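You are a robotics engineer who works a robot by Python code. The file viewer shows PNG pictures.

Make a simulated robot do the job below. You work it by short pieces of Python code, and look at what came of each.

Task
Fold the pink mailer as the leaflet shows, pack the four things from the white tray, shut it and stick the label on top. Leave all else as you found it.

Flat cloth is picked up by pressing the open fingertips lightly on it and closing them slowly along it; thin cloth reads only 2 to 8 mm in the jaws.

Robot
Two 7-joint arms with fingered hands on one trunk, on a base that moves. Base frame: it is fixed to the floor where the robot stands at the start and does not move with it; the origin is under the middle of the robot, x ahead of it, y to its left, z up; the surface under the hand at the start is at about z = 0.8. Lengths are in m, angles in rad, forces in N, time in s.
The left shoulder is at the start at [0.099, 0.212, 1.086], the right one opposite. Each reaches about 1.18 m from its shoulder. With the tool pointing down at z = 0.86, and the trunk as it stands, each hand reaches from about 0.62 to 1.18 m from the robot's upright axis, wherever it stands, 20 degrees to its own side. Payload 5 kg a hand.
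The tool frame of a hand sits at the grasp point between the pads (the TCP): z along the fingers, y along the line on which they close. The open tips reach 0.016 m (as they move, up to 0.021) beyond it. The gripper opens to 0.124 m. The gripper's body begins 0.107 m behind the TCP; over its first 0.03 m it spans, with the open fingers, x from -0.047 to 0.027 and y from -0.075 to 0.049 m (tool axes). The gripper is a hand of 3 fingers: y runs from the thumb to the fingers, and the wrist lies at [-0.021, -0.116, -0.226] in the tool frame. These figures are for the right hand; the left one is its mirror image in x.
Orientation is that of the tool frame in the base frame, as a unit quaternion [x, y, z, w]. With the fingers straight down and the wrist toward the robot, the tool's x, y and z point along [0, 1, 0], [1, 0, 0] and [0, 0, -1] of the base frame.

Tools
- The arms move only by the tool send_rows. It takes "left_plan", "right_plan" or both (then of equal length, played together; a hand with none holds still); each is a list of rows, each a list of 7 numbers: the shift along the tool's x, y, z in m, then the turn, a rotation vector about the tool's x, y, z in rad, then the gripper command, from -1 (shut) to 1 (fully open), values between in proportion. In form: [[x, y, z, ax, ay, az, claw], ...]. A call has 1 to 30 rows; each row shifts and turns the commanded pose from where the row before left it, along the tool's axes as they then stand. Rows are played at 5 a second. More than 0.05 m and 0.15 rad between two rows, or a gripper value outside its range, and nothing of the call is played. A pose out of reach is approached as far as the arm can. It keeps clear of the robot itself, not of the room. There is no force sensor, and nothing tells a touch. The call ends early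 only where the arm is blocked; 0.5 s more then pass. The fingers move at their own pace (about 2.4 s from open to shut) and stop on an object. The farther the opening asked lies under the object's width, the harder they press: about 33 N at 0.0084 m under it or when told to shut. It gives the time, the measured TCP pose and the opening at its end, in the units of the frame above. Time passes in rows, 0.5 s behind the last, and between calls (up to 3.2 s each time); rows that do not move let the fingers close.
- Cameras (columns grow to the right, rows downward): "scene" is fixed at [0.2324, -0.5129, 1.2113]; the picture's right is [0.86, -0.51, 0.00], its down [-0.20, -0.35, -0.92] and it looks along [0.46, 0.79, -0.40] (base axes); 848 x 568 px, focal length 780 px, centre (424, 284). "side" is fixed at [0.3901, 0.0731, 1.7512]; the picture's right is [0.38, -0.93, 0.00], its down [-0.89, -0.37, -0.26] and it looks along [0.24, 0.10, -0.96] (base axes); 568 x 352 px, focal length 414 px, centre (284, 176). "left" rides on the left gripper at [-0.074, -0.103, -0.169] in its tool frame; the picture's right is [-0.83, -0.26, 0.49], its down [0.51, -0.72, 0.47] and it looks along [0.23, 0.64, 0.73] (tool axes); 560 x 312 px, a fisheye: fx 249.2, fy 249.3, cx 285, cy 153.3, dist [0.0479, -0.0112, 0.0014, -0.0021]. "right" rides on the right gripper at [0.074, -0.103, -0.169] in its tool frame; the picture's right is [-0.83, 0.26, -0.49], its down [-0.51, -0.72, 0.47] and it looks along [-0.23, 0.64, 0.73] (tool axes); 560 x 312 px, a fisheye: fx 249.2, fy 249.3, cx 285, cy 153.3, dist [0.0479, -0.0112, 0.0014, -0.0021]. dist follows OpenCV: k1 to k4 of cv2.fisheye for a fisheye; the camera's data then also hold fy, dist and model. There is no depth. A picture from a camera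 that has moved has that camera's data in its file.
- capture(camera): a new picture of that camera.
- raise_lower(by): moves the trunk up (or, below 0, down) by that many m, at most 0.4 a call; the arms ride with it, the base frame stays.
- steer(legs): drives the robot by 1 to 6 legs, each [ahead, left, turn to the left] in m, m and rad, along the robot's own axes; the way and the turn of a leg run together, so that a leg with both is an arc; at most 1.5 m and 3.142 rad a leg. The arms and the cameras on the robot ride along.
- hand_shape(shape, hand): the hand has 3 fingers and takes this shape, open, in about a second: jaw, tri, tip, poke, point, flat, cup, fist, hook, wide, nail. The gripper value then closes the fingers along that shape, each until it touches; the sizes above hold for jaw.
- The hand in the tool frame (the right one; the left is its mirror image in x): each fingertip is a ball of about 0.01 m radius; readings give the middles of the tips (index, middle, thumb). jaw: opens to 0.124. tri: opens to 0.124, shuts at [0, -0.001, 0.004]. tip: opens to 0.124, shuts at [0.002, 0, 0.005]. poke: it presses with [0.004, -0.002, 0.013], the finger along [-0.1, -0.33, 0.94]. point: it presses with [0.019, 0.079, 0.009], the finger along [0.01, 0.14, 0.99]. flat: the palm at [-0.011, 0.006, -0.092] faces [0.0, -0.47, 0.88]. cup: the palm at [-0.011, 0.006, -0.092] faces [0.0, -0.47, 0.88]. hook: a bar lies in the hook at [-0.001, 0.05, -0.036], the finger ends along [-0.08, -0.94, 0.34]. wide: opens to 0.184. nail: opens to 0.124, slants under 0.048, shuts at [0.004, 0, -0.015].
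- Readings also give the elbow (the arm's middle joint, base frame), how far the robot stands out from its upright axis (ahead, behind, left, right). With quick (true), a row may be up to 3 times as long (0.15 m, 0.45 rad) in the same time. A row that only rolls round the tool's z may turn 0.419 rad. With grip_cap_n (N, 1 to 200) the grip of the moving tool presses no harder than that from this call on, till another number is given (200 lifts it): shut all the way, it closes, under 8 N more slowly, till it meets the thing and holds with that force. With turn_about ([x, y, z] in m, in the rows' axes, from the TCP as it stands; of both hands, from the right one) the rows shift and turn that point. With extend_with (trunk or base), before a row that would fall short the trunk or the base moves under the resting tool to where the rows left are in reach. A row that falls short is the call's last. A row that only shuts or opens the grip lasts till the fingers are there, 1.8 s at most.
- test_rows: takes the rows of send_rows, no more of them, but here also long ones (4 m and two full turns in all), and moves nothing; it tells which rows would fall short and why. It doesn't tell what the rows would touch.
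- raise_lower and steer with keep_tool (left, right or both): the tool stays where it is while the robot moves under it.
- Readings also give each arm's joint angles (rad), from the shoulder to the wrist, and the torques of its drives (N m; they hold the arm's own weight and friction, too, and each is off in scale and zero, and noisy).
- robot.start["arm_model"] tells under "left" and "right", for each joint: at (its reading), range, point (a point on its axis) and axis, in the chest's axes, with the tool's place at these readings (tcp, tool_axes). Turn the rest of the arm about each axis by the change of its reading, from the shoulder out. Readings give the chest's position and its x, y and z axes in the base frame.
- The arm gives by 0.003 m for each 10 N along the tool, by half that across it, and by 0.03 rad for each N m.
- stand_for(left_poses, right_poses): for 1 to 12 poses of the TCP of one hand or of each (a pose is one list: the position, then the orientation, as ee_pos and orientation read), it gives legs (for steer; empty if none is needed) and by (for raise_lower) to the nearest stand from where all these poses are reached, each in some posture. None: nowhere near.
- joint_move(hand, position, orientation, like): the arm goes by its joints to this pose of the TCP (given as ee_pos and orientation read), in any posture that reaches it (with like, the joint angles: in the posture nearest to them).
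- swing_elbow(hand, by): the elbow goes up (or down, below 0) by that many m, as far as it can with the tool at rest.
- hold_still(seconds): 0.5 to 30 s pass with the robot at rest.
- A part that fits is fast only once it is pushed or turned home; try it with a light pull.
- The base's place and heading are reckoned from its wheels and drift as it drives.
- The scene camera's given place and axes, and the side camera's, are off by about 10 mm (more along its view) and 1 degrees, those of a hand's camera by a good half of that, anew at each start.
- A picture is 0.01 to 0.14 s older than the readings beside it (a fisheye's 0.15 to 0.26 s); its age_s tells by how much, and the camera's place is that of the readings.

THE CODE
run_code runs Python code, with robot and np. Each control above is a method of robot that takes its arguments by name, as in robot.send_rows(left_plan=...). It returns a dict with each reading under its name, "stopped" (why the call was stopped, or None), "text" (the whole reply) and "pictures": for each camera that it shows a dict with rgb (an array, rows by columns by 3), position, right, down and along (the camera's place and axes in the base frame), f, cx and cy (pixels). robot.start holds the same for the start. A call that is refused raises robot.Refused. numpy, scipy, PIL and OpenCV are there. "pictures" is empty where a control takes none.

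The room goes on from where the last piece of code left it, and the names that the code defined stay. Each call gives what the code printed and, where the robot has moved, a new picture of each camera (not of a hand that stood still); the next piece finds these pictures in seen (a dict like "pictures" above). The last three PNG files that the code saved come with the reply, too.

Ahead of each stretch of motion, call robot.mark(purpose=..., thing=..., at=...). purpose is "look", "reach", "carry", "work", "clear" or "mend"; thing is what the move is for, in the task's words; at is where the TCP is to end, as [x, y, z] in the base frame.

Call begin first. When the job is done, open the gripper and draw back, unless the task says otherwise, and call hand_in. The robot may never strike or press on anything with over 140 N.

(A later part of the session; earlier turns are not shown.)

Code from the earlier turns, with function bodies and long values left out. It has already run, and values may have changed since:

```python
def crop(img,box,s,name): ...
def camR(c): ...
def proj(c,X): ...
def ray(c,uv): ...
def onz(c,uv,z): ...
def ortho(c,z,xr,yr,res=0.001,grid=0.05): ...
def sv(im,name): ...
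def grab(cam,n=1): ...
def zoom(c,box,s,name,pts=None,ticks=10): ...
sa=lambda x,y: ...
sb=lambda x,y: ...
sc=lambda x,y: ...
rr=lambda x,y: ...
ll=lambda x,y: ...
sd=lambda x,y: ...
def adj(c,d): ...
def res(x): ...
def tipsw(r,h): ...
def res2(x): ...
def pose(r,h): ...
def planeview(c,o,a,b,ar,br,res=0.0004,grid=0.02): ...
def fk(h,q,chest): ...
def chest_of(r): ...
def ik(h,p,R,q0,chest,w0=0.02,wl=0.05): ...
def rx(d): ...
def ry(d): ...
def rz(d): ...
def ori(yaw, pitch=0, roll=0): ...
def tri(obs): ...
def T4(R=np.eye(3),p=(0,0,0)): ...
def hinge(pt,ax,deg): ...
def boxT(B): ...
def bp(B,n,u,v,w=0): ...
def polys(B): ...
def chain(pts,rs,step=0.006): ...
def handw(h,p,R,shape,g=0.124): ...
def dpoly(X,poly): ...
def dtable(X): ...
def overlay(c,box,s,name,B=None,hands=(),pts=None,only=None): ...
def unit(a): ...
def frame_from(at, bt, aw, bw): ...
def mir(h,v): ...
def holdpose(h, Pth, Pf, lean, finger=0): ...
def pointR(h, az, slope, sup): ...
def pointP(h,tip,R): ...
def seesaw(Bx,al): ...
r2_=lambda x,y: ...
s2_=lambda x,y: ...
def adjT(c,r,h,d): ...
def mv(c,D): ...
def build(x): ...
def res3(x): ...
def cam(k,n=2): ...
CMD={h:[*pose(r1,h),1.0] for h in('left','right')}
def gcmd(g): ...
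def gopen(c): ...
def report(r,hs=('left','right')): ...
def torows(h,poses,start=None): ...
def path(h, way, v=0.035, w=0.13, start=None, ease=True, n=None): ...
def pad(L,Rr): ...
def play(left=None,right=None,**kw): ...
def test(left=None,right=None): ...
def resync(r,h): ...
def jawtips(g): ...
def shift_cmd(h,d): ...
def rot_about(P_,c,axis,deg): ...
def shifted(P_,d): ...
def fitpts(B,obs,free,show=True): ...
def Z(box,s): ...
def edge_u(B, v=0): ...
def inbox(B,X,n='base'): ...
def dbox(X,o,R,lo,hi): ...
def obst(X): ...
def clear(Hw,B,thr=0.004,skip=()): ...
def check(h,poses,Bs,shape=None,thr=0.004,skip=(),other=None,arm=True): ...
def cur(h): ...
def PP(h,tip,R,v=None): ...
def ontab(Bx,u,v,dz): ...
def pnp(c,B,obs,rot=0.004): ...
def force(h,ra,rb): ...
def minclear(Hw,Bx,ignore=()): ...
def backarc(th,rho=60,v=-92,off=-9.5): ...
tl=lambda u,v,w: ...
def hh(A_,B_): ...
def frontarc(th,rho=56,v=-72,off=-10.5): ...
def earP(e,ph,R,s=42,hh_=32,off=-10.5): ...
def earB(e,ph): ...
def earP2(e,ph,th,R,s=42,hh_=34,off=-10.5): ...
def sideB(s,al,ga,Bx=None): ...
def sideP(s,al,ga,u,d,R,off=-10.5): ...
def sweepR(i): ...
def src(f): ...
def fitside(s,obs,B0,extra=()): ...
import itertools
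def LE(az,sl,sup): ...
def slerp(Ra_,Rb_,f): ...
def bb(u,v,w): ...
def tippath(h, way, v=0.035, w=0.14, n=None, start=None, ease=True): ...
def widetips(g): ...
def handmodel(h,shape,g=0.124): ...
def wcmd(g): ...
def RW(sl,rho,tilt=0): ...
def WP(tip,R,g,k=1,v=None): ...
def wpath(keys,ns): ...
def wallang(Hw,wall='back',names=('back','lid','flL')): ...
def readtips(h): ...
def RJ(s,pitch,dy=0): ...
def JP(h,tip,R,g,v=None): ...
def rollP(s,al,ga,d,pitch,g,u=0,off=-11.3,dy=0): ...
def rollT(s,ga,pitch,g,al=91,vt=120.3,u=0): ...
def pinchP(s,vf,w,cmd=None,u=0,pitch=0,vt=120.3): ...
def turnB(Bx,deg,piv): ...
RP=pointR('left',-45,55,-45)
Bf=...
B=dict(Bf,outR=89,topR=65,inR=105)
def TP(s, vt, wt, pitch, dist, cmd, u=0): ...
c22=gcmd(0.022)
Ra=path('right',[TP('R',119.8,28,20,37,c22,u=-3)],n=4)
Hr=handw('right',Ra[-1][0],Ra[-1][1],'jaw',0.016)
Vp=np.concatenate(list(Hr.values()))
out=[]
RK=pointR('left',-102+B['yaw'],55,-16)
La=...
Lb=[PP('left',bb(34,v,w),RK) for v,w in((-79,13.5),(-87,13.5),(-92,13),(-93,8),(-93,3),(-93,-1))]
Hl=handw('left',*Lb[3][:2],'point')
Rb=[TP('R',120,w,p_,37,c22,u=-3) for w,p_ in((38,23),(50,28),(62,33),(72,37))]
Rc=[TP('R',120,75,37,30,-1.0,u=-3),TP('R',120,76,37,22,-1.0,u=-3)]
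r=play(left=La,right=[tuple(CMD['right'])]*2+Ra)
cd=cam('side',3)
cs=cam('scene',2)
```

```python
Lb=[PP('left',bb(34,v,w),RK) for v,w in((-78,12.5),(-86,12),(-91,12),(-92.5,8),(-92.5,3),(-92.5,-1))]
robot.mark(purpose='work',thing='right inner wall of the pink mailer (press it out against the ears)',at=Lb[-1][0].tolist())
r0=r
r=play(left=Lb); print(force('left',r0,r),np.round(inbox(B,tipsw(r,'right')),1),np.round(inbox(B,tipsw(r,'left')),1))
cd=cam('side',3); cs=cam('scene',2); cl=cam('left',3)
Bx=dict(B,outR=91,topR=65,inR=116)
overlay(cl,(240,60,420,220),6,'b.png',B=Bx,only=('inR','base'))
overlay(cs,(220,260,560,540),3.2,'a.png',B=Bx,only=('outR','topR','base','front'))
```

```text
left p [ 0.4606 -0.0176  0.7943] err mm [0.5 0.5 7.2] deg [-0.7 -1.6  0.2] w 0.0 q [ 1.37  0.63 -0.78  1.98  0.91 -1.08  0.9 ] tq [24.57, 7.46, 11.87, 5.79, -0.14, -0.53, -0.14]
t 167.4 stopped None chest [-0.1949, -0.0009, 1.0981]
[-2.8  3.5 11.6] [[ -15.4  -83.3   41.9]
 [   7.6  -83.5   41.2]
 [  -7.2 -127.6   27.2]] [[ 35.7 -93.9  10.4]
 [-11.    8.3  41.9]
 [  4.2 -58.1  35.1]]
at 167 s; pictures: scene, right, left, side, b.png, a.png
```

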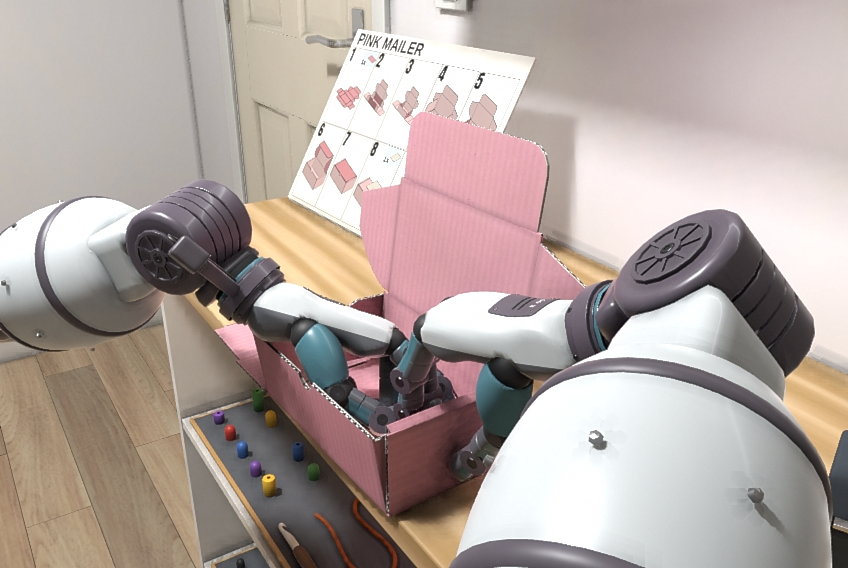

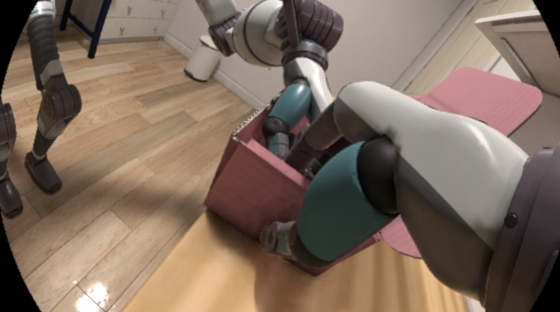

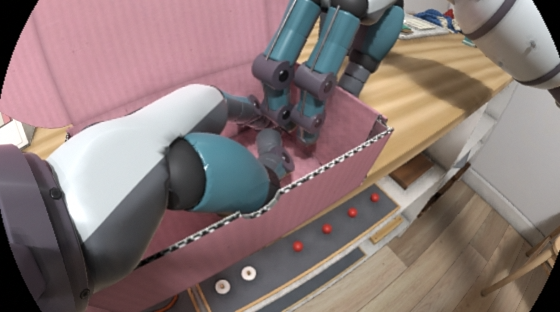

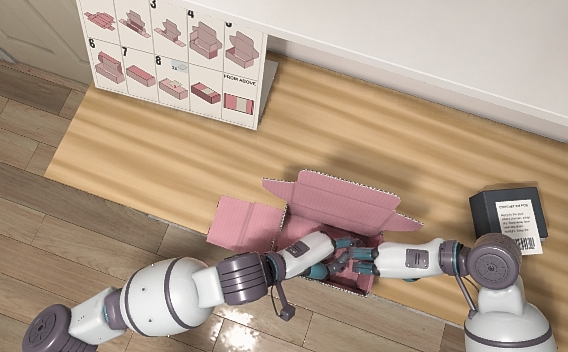

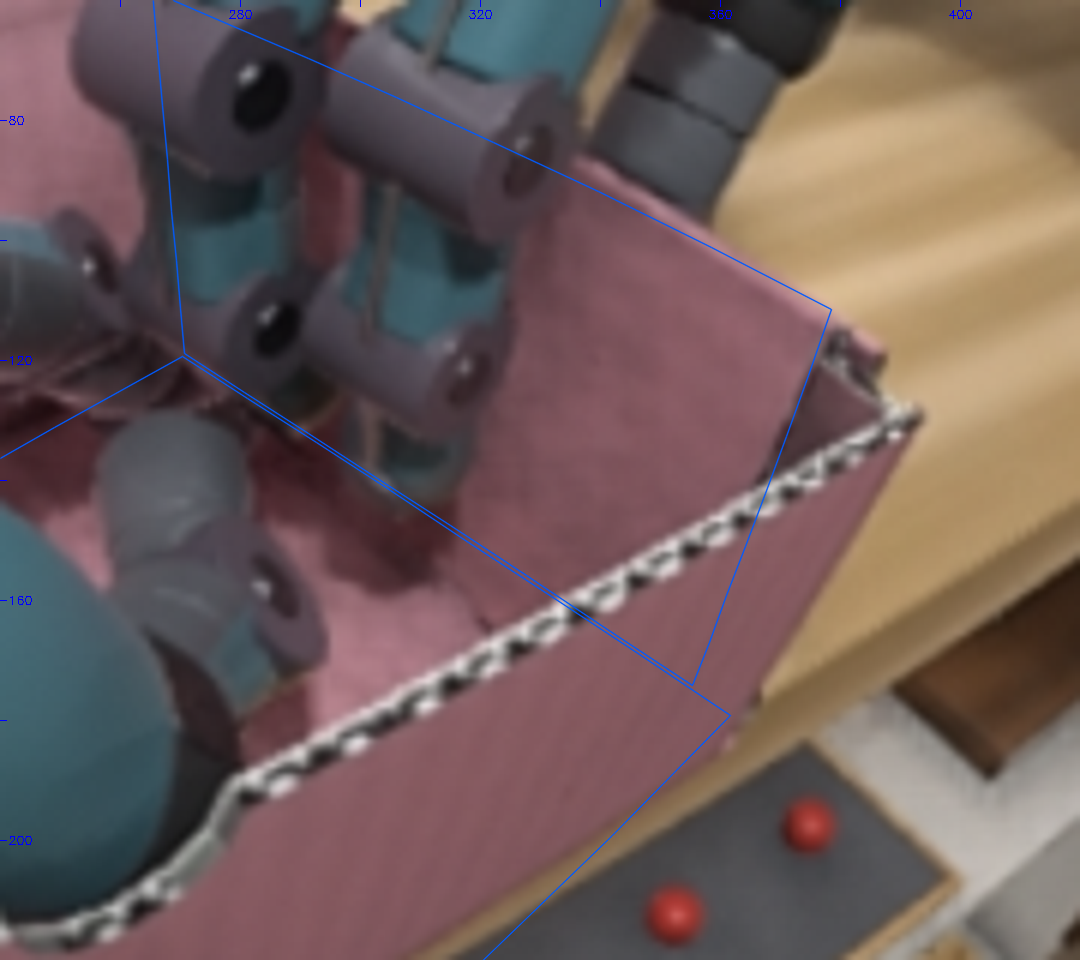

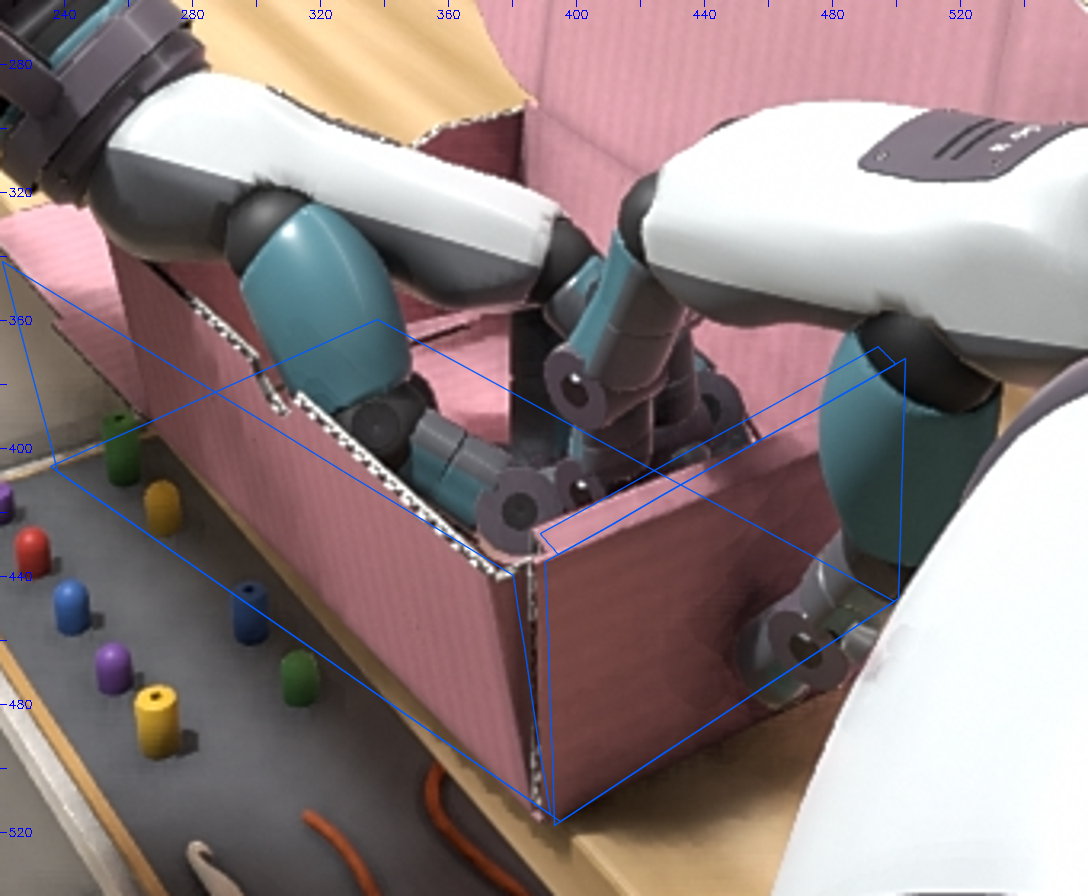

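```python
zoom(cd,(195,160,435,320),4.5,'a.png'); zoom(cs,(200,280,440,540),4,'b.png')
```

```text
at 167 s; pictures: a.png, b.png
```

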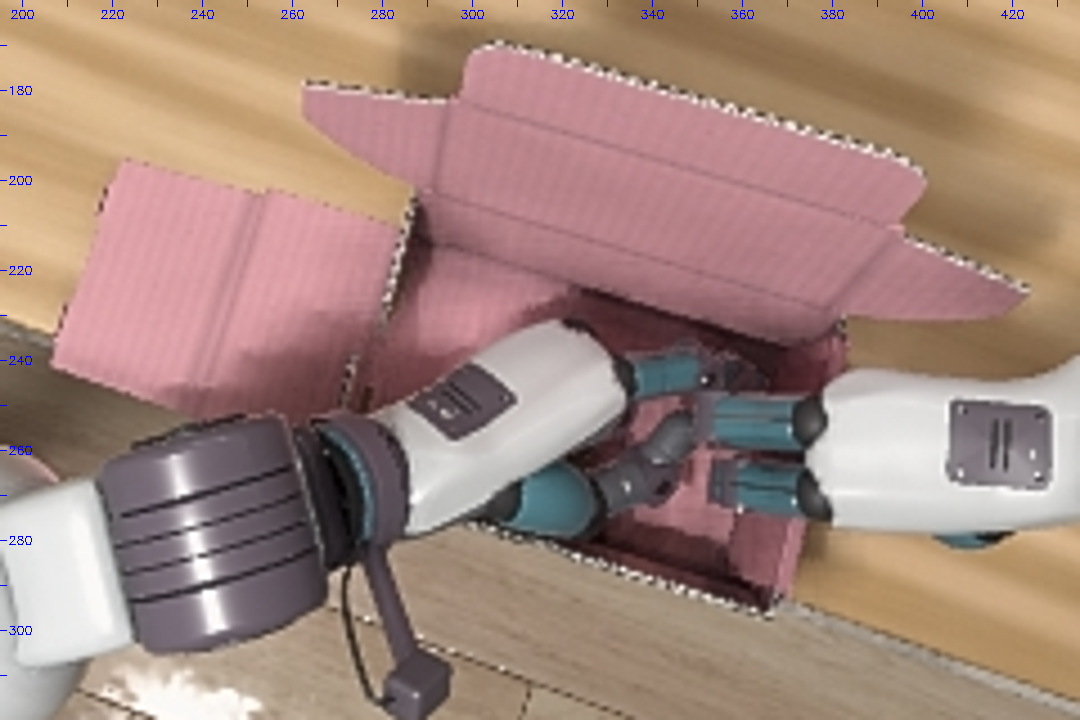

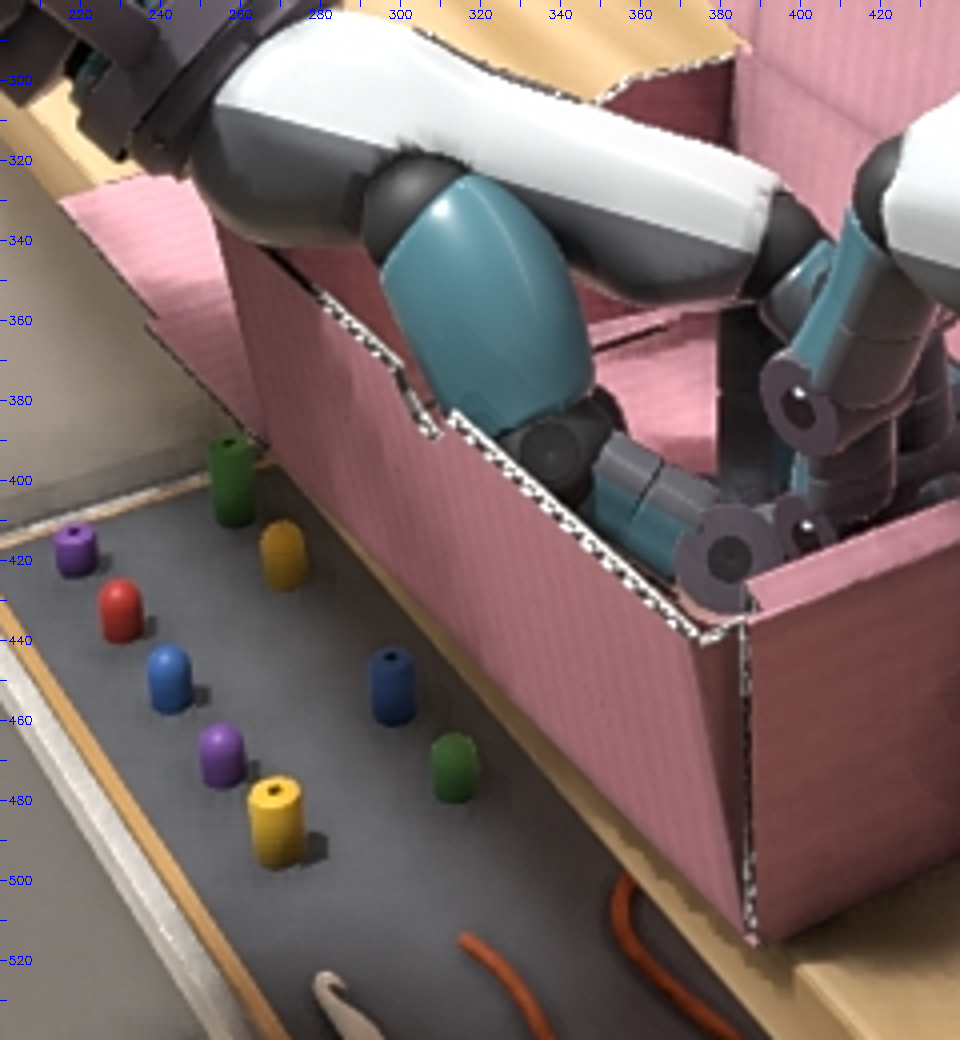

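```python
za=Z((195,160),4.5); zb=Z((200,280),4)
Bf=fitpts(dict(B,yaw=5),[(cd,'inL',(-55.5,258.5),za(52,367)),(cd,'inL',(55.5,258.5),za(122,158)),(cd,'front',(-134.5,-105),za(770,613)),(cd,'flL',(224,160.5),za(303,84)),(cd,'flR',(224,-160.5),za(1030,290)),(cd,'outL',(63,182),za(268,189)),
 (cs,'base',(-61.3,-105),zb(750,940)),(cs,'front',(-134.5,-105),zb(705,640)),(cs,'inL',(-55.5,258.5),zb(58,203)),(cs,'outL',(-63,182),zb(144,327)),(cs,'outR',(-63,-182),zb(748,620)),(cs,'back',(134.7,105),zb(735,55))],['x','y','yaw','front','back','outR'])
print(np.round(inbox(Bf,tipsw(r,'right')),1),np.round(inbox(Bf,tipsw(r,'left')),1)); print(edge_u(Bf,-105),edge_u(Bf,105),edge_u(Bf,243))
overlay(cl,(200,40,440,260),4.4,'b.png',B=dict(Bf,topR=65,inR=100),only=('inR','base','front'))
print(clear(handw('left',*pose(r,'left'),'point'),Bf,0.008))
```

```text
{'x': 0.4914, 'y': 0.0222, 'yaw': 5.3, 'front': 82.7, 'back': 82.1, 'outR': 90.7} res [0.3 0.8 1.5 0.3 0.9 0.3 1.2 1.7 1.2 0.5 0.8 2.4]
[[ -17.8  -77.3   41.9]
 [   4.9  -73.6   41.2]
 [  -2.2 -119.5   27.2]] [[ 34.3 -79.1  10.4]
 [-29.1  13.7  41.9]
 [ -2.8 -49.2  35.1]]
-57.40130093340922 -47.39262919396276 -40.81550205089791
{'index/table': -0.8, 'index/base': -2.8, 'index/inR': 1.9, 'thumb/front': 4.6, 'palm/front': 1.4}
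at 167 s; pictures: b.png
```

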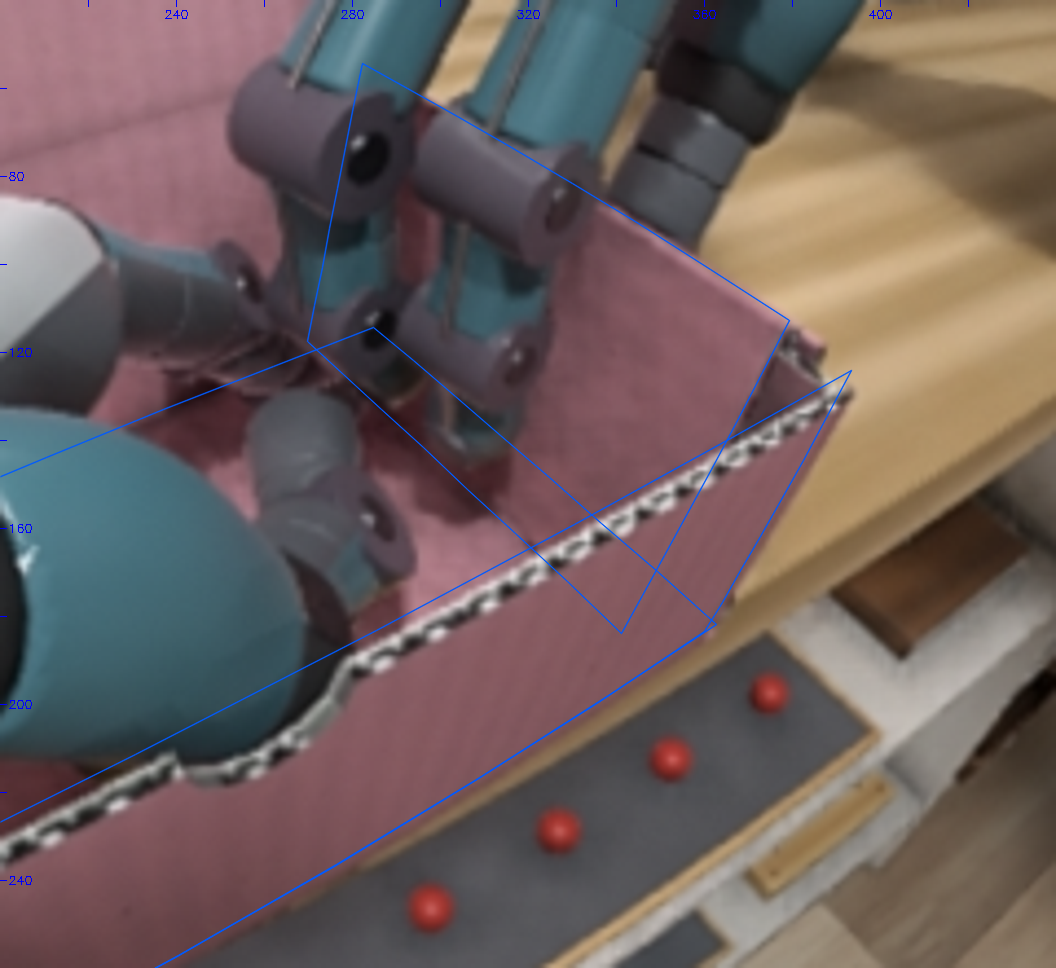

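```python
B=dict(Bf,topR=65,inR=100)
Rb=[TP('R',120.5,w,p_,43,c22,u=u) for w,p_,u in((38,23,0),(51,28,0),(63,33,2),(73,37,8))]
Rb[0]=(Rb[0][0],slerp(CMD['right'][1],Rb[0][1],0.55),c22)
Rc=[TP('R',120.5,77,37,33,-1.0,u=14),TP('R',120.5,78,37,24,-1.0,u=18),TP('R',120.5,78,37,22,-1.0,u=18),TP('R',120.5,78,37,22,-1.0,u=18)]
O=np.concatenate(list(handw('left',*pose(r,'left'),'point').values()))
for P_,g in [(p,0.022) for p in Rb]+[(Rc[0],0.012),(Rc[1],0.003),(Rc[2],0.001)]:
    Hx=handw('right',P_[0],P_[1],'jaw',g); V=np.concatenate(list(Hx.values()))
    print(np.round(inbox(B,Hx['index'][-1,:3])),np.round(inbox(B,Hx['thumb'][-1,:3])),round((np.linalg.norm(V[:,None,:3]-O[None,:,:3],axis=-1)-V[:,None,3]-O[None,:,3]).min()*1000),clear(Hx,B,0.003))
print(np.linalg.norm(np.array(torows('right',Rb+Rc))[:,3:6],axis=1).round(2))
robot.mark(purpose='reach',thing='top of the right side wall of the pink mailer',at=Rc[-1][0].tolist())
r=play(right=Rb+Rc,grip_cap_n=200); print(np.round(inbox(B,tipsw(r,'right')),1),np.round(inbox(B,tipsw(r,'left')),1))
cs=cam('scene',2); cl=cam('left',2)
overlay(cl,(240,30,420,190),6,'b.png',B=B,only=('inR',))
overlay(cs,(340,330,560,540),4.5,'a.png',B=B,only=('outR','topR','front'))
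```

```text
[-14. -82.  53.] [  -3. -121.   38.] 14 {'index/inR': 1.8, 'thumb/outR': 1.2}
[-12. -83.  70.] [  -4. -121.   51.] 24 {'thumb/outR': 1.1}
[-10. -85.  85.] [  -2. -121.   63.] 35 {'thumb/outR': 1.2}
[ -4. -87.  98.] [   4. -121.   73.] 43 {'thumb/outR': 1.3, 'thumb/topR': 1.3}
[  2. -95.  96.] [  10. -121.   77.] 47 {'thumb/outR': 1.8, 'thumb/topR': 1.8}
[   6. -102.   91.] [  14. -121.   78.] 49 {'thumb/outR': 2.1, 'thumb/topR': 2.1}
[   6. -103.   90.] [  14. -121.   78.] 49 {'index/topR': 2.7, 'index/inR': 2.7, 'thumb/outR': 2.1, 'thumb/topR': 2.1}
[0.1  0.13 0.09 0.07 0.   0.   0.   0.  ]
right p [ 0.5146 -0.0887  0.8898] err mm [-1.2  1.7 -0. ] deg [ 0.   0.1 -0. ] w 0.0 q [ 1.58  0.63 -0.69  1.41  2.15 -1.33 -1.14] tq [59.03, 11.18, 16.98, 8.37, 0.8, 0.23, 0.21]
t 170.3 stopped None chest [-0.1949, -0.0006, 1.098]
[[   3.8 -106.1   87.5]
 [  28.1 -106.4   87. ]
 [  13.7 -115.8   82.3]] [[ 34.7 -78.8   8.6]
 [-28.1  13.2  40.1]
 [ -2.  -49.8  34. ]]
at 170 s; pictures: scene, right, left, side, b.png, a.png
```

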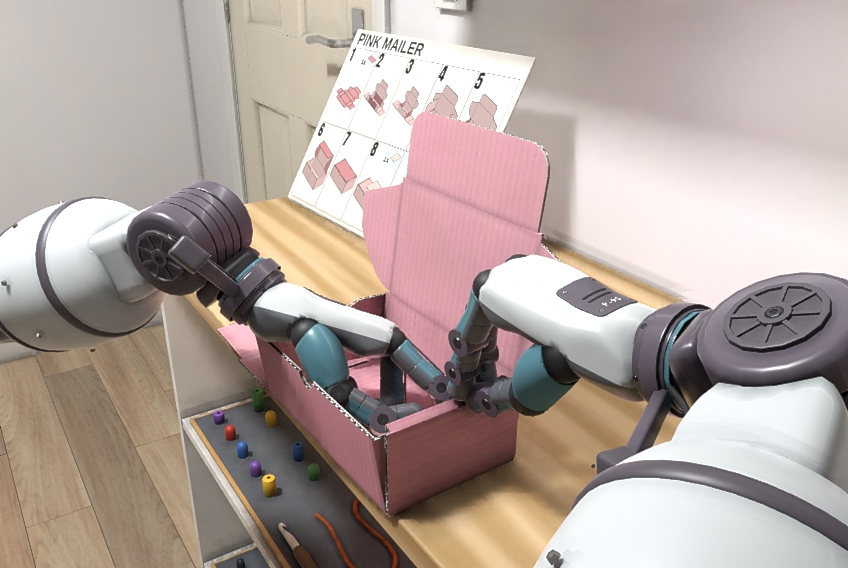

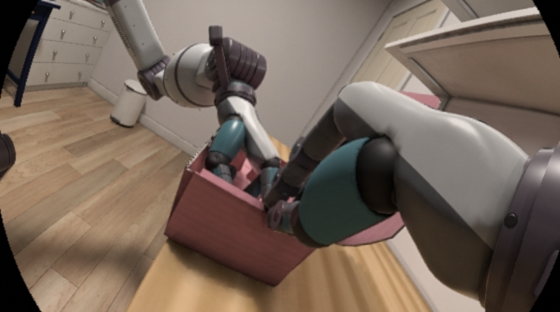

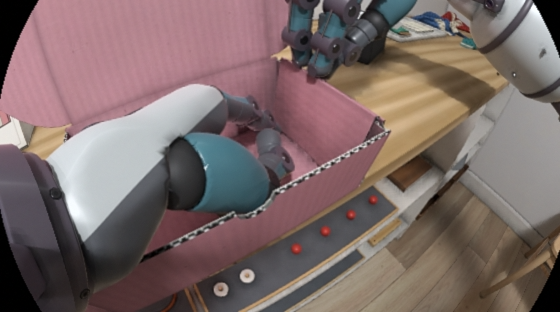

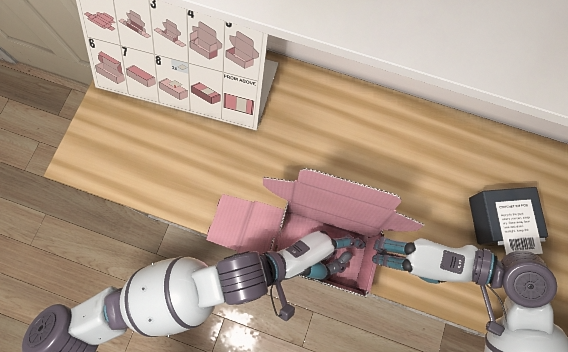

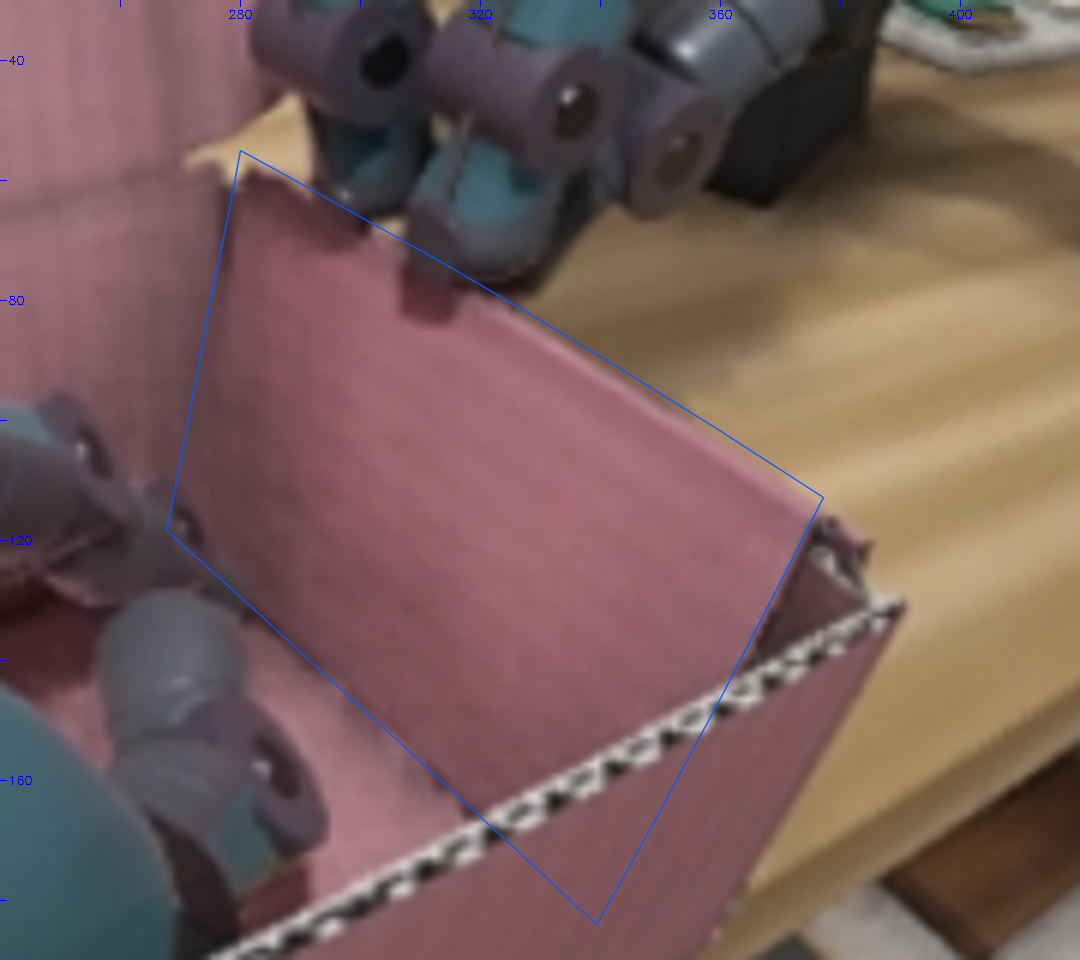

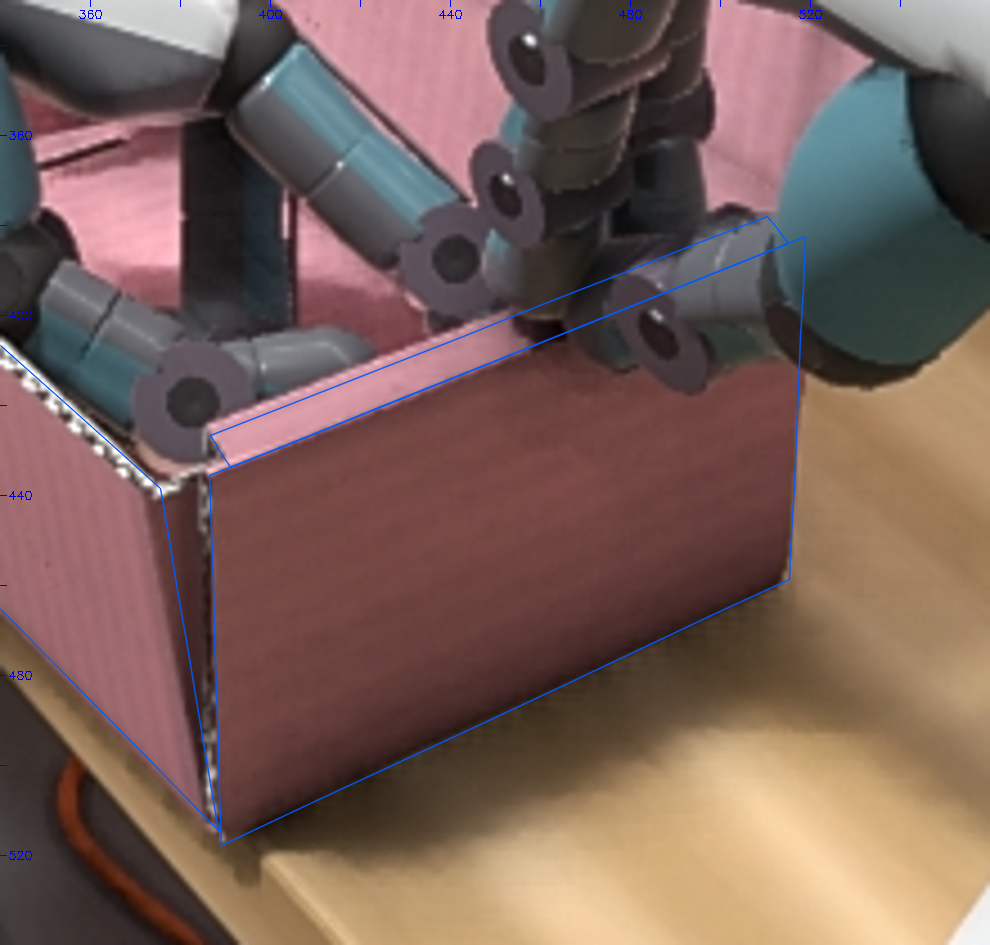

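```python
def topP(s,v,w,u=18,pitch=37,g=0.005):
    sg=1 if s=='L' else -1; return JP('left' if sg>0 else 'right',bb(u,sg*v,w),RJ(s,pitch),g)
Rt=[topP('R',102,91),topP('R',102,91),topP('R',102,87),topP('R',102,84)]
robot.mark(purpose='work',thing='top of the right side wall of the pink mailer (press the tabs into their slots)',at=topP('R',102,75)[0].tolist())
r0=r
r=play(right=Rt); print(force('right',r0,r),np.round(inbox(B,tipsw(r,'right')),1),np.round(inbox(B,tipsw(r,'left')),1))
cs=cam('scene',2); cl=cam('left',2)
overlay(cl,(240,30,420,190),6,'b.png',B=B,only=('inR',))
overlay(cs,(340,330,560,540),4.5,'a.png',B=B,only=('outR','topR','front'))
```

```text
right p [ 0.5154 -0.0911  0.8833] err mm [-0.4 -0.2  1.3] deg [ 0.  -0.  -0.1] w 0.0041 q [ 1.57  0.63 -0.69  1.4   2.15 -1.34 -1.15] tq [55.98, 10.1, 13.9, 9.54, 0.65, 0.64, 0.13]
t 172.3 stopped None chest [-0.195, -0.0011, 1.098]
[-0.4 -5.1  2.6] [[   6.  -102.8   85.2]
 [  29.5 -102.    85.8]
 [  13.7 -122.9   70.4]] [[ 34.7 -79.   10.4]
 [-27.7  12.8  42.1]
 [ -1.5 -50.2  36. ]]
at 172 s; pictures: scene, right, side, b.png, a.png
```

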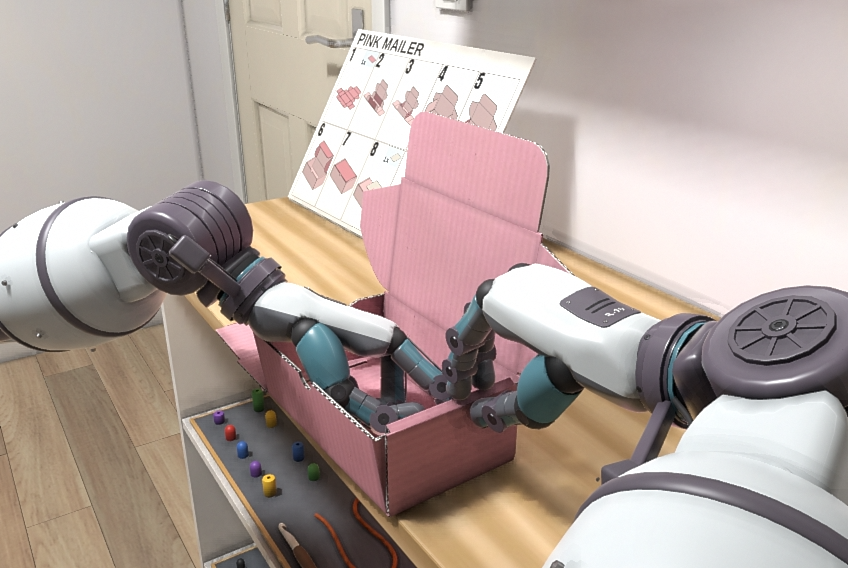

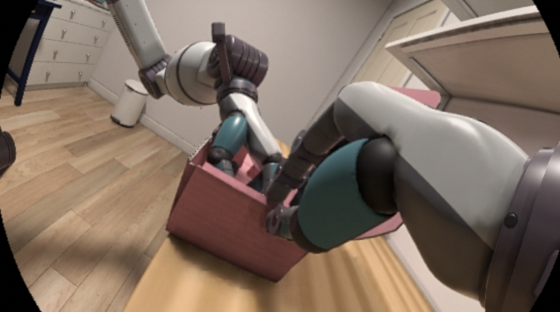

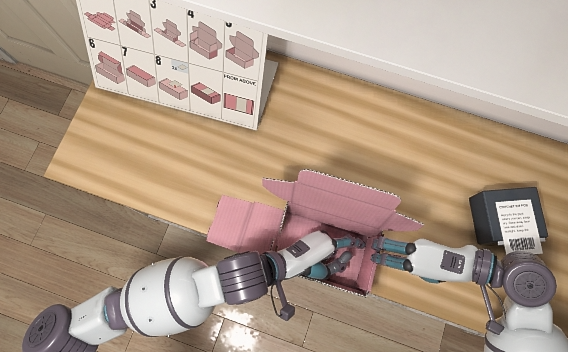

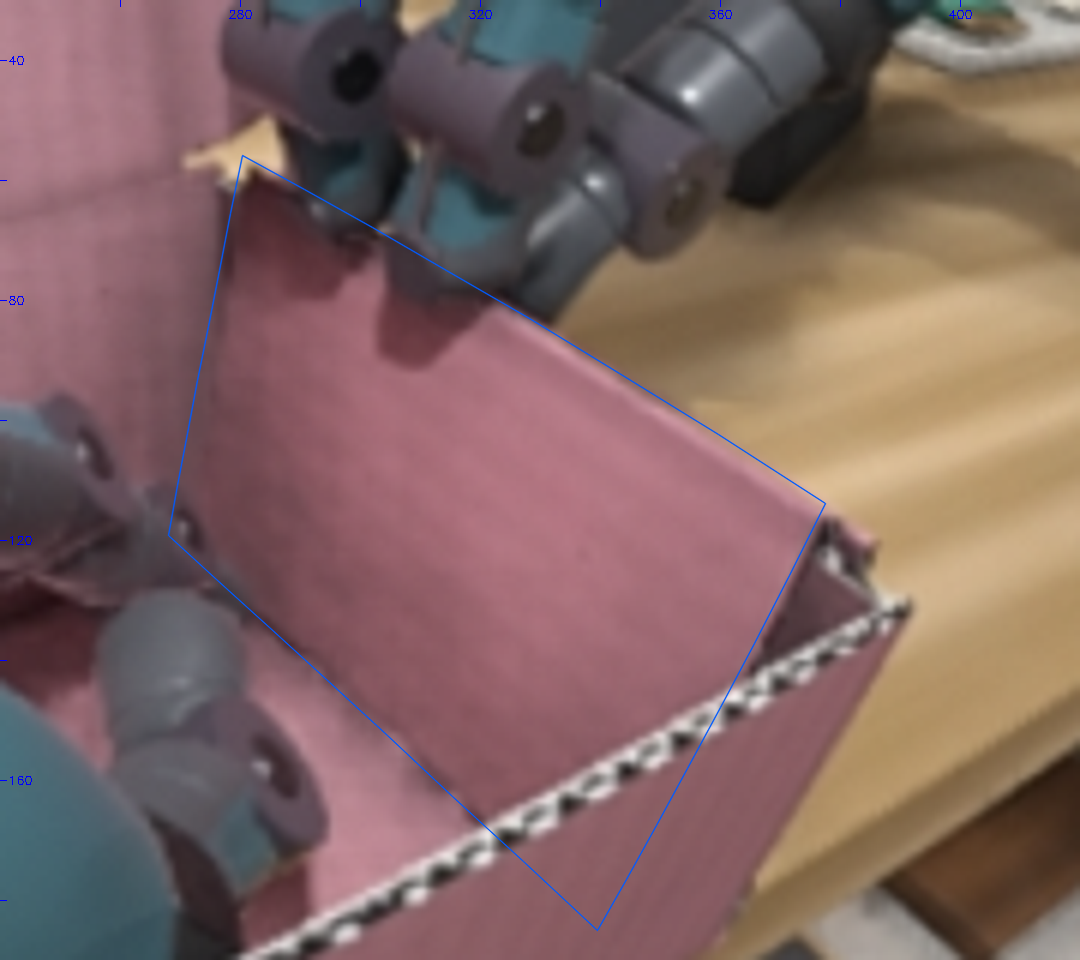

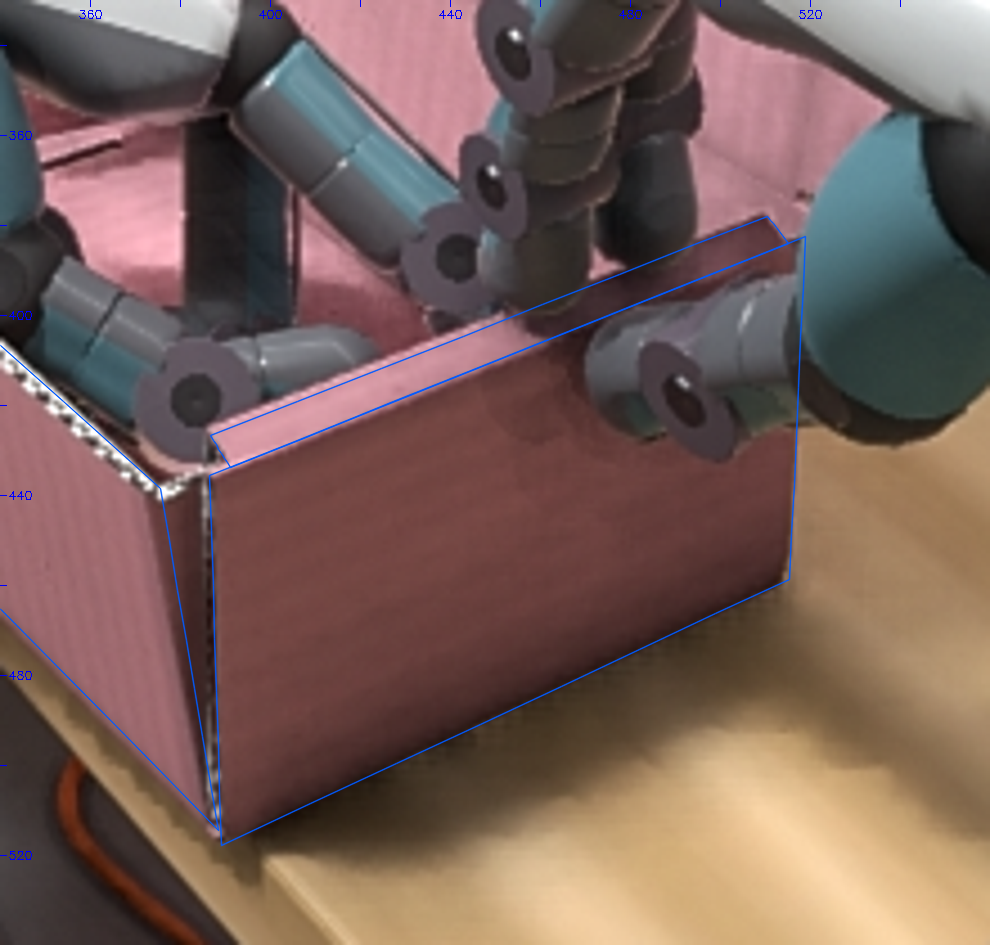

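```python
RK2=pointR('left',-100+B['yaw'],56,-18)
t0=inbox(B,CMD['left'][0]-CMD['left'][1]@PP('left',np.zeros(3),np.eye(3))[0]); print(t0)
Lb=[tuple(CMD['left']),PP('left',bb(32,-78.5,6),slerp(RK,RK2,0.3)),PP('left',bb(31,-79,12),slerp(RK,RK2,0.7)),PP('left',bb(29,-85,12.5),RK2),PP('left',bb(28,-90,12.5),RK2),PP('left',bb(28,-94,12.5),RK2),PP('left',bb(28,-96,12.5),RK2)]
check('left',Lb[2:],dict(B,inR=116),thr=0.008,other=handw('right',*pose(r,'right'),'jaw',0.005))
Rt=[topP('R',102,81),topP('R',102,80)]
r=play(left=Lb,right=Rt); print(force('right',r0,r),np.round(inbox(B,tipsw(r,'right')),1),np.round(inbox(B,tipsw(r,'left')),1))
cs=cam('scene',2); cl=cam('left',2); Bx=dict(B,topR=70,inR=111)
overlay(cl,(240,30,420,190),6,'b.png',B=Bx,only=('inR',))
overlay(cs,(340,330,560,540),4.5,'a.png',B=Bx,only=('outR','topR','front'))
```

```text
[ 32.4252 -77.9729  -1.    ]
left 5 {'index/table': (2.5, 0), 'index/base': (0.5, 0), 'index/inR': (-3.9, 4), 'index/ebR': (-2.5, 4), 'index/outR': (0.9, 4)}
   q range [ 1.41  0.61 -0.8   1.89  1.07 -1.1   0.67] [ 1.44  0.64 -0.79  1.92  1.12 -1.1   0.73]
left p [ 0.4637 -0.0233  0.8007] err mm [-0.6  1.8  0.8] deg [-0.3 -0.6  0.7] w 0.1191 q [ 1.43  0.62 -0.8   1.9   1.08 -1.09  0.7 ] tq [33.34, 0.08, 17.04, 10.07, 0.6, 2.87, -0.08]
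right p [ 0.5168 -0.0918  0.8809] err mm [ 1.  -0.9  2.9] deg [ 0.  -0.1 -0.1] w 0.0042 q [ 1.57  0.63 -0.69  1.4   2.15 -1.34 -1.16] tq [51.73, 7.37, 10.3, 9.06, 0.15, 0.26, 0.07]
t 174.2 stopped None chest [-0.1946, -0.0005, 1.0979]
[ 1.  -9.2  7.3] [[   7.3 -103.6   82.8]
 [  31.  -103.2   82.7]
 [  14.4 -124.5   68.6]] [[ 24.2 -90.   10.8]
 [-19.1   5.   49.6]
 [ -2.8 -61.   41.3]]
at 174 s; pictures: scene, left, side, b.png, a.png
```

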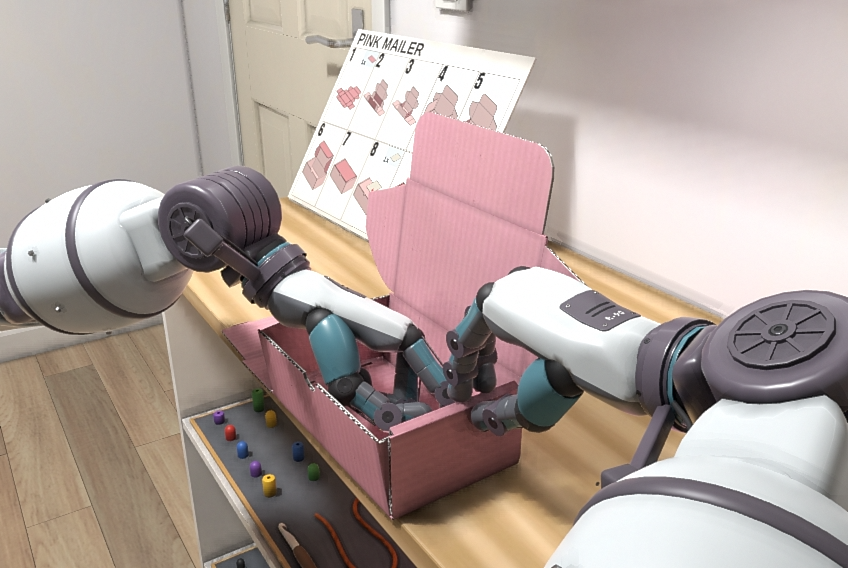

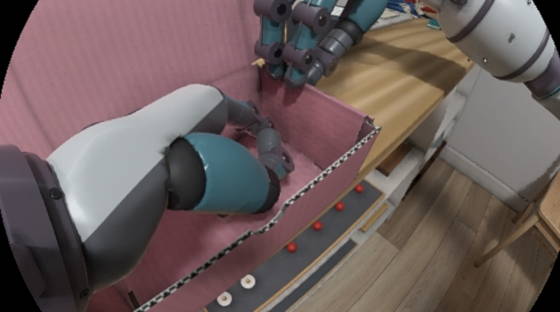

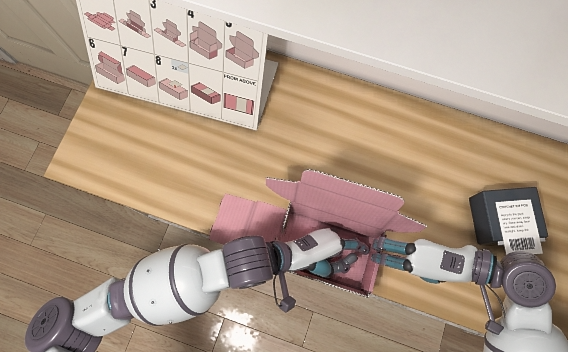

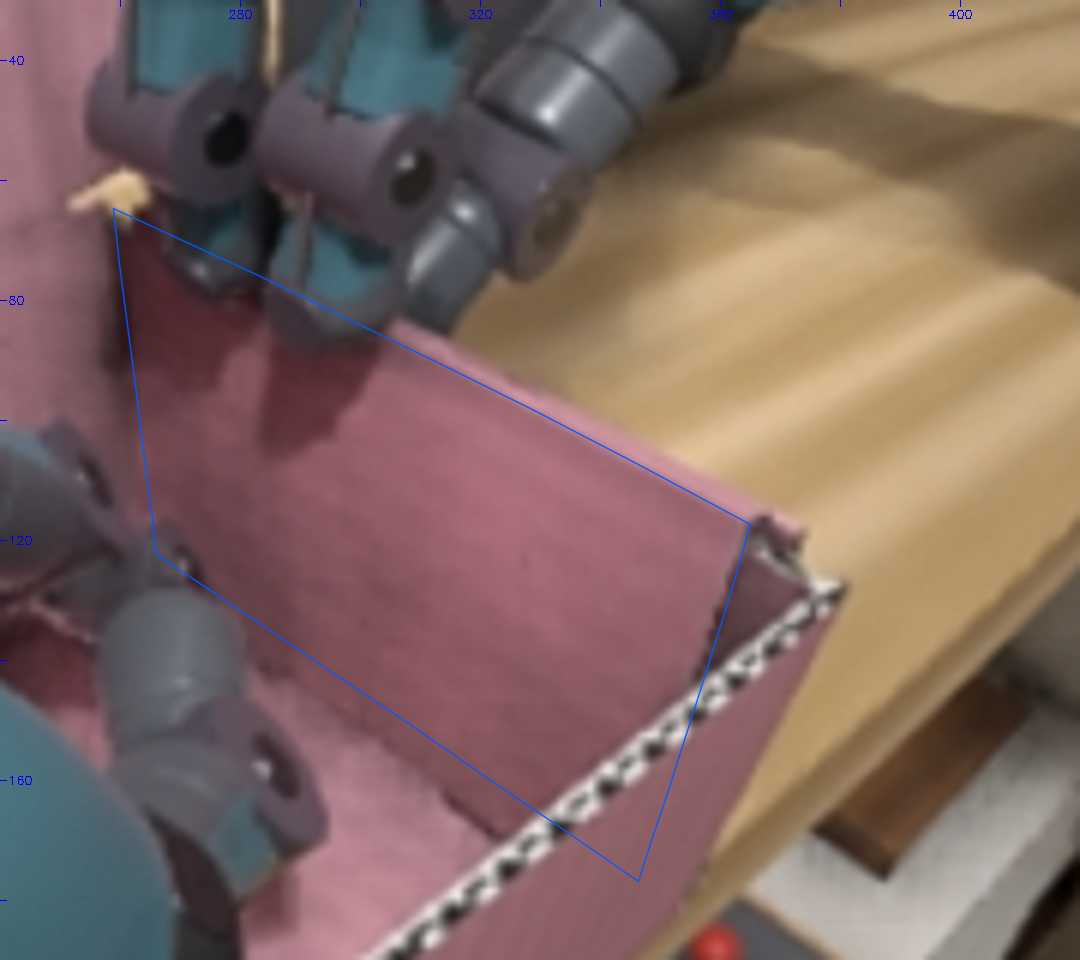

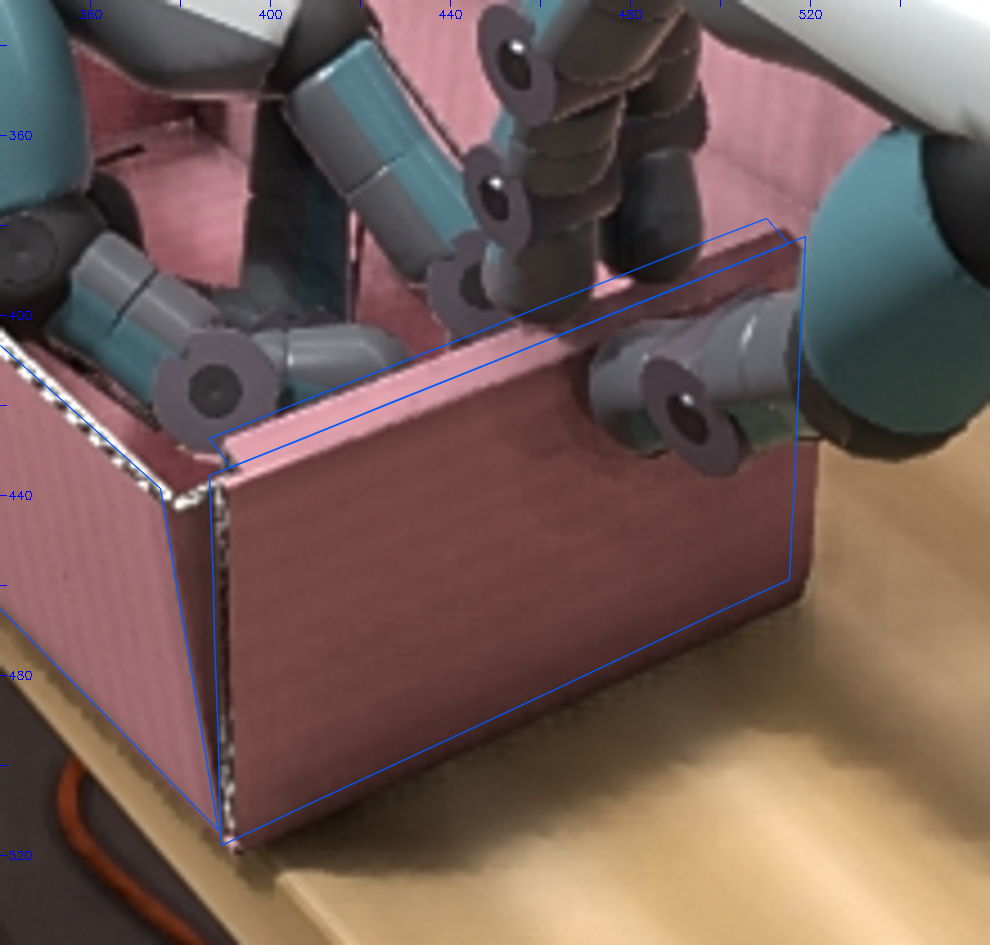

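```python
cd=cam('side',3)
zoom(cd,(195,160,435,320),4.5,'a.png'); zoom(cs,(200,280,540,540),3.2,'b.png')
```

```text
at 174 s; pictures: a.png, b.png
```

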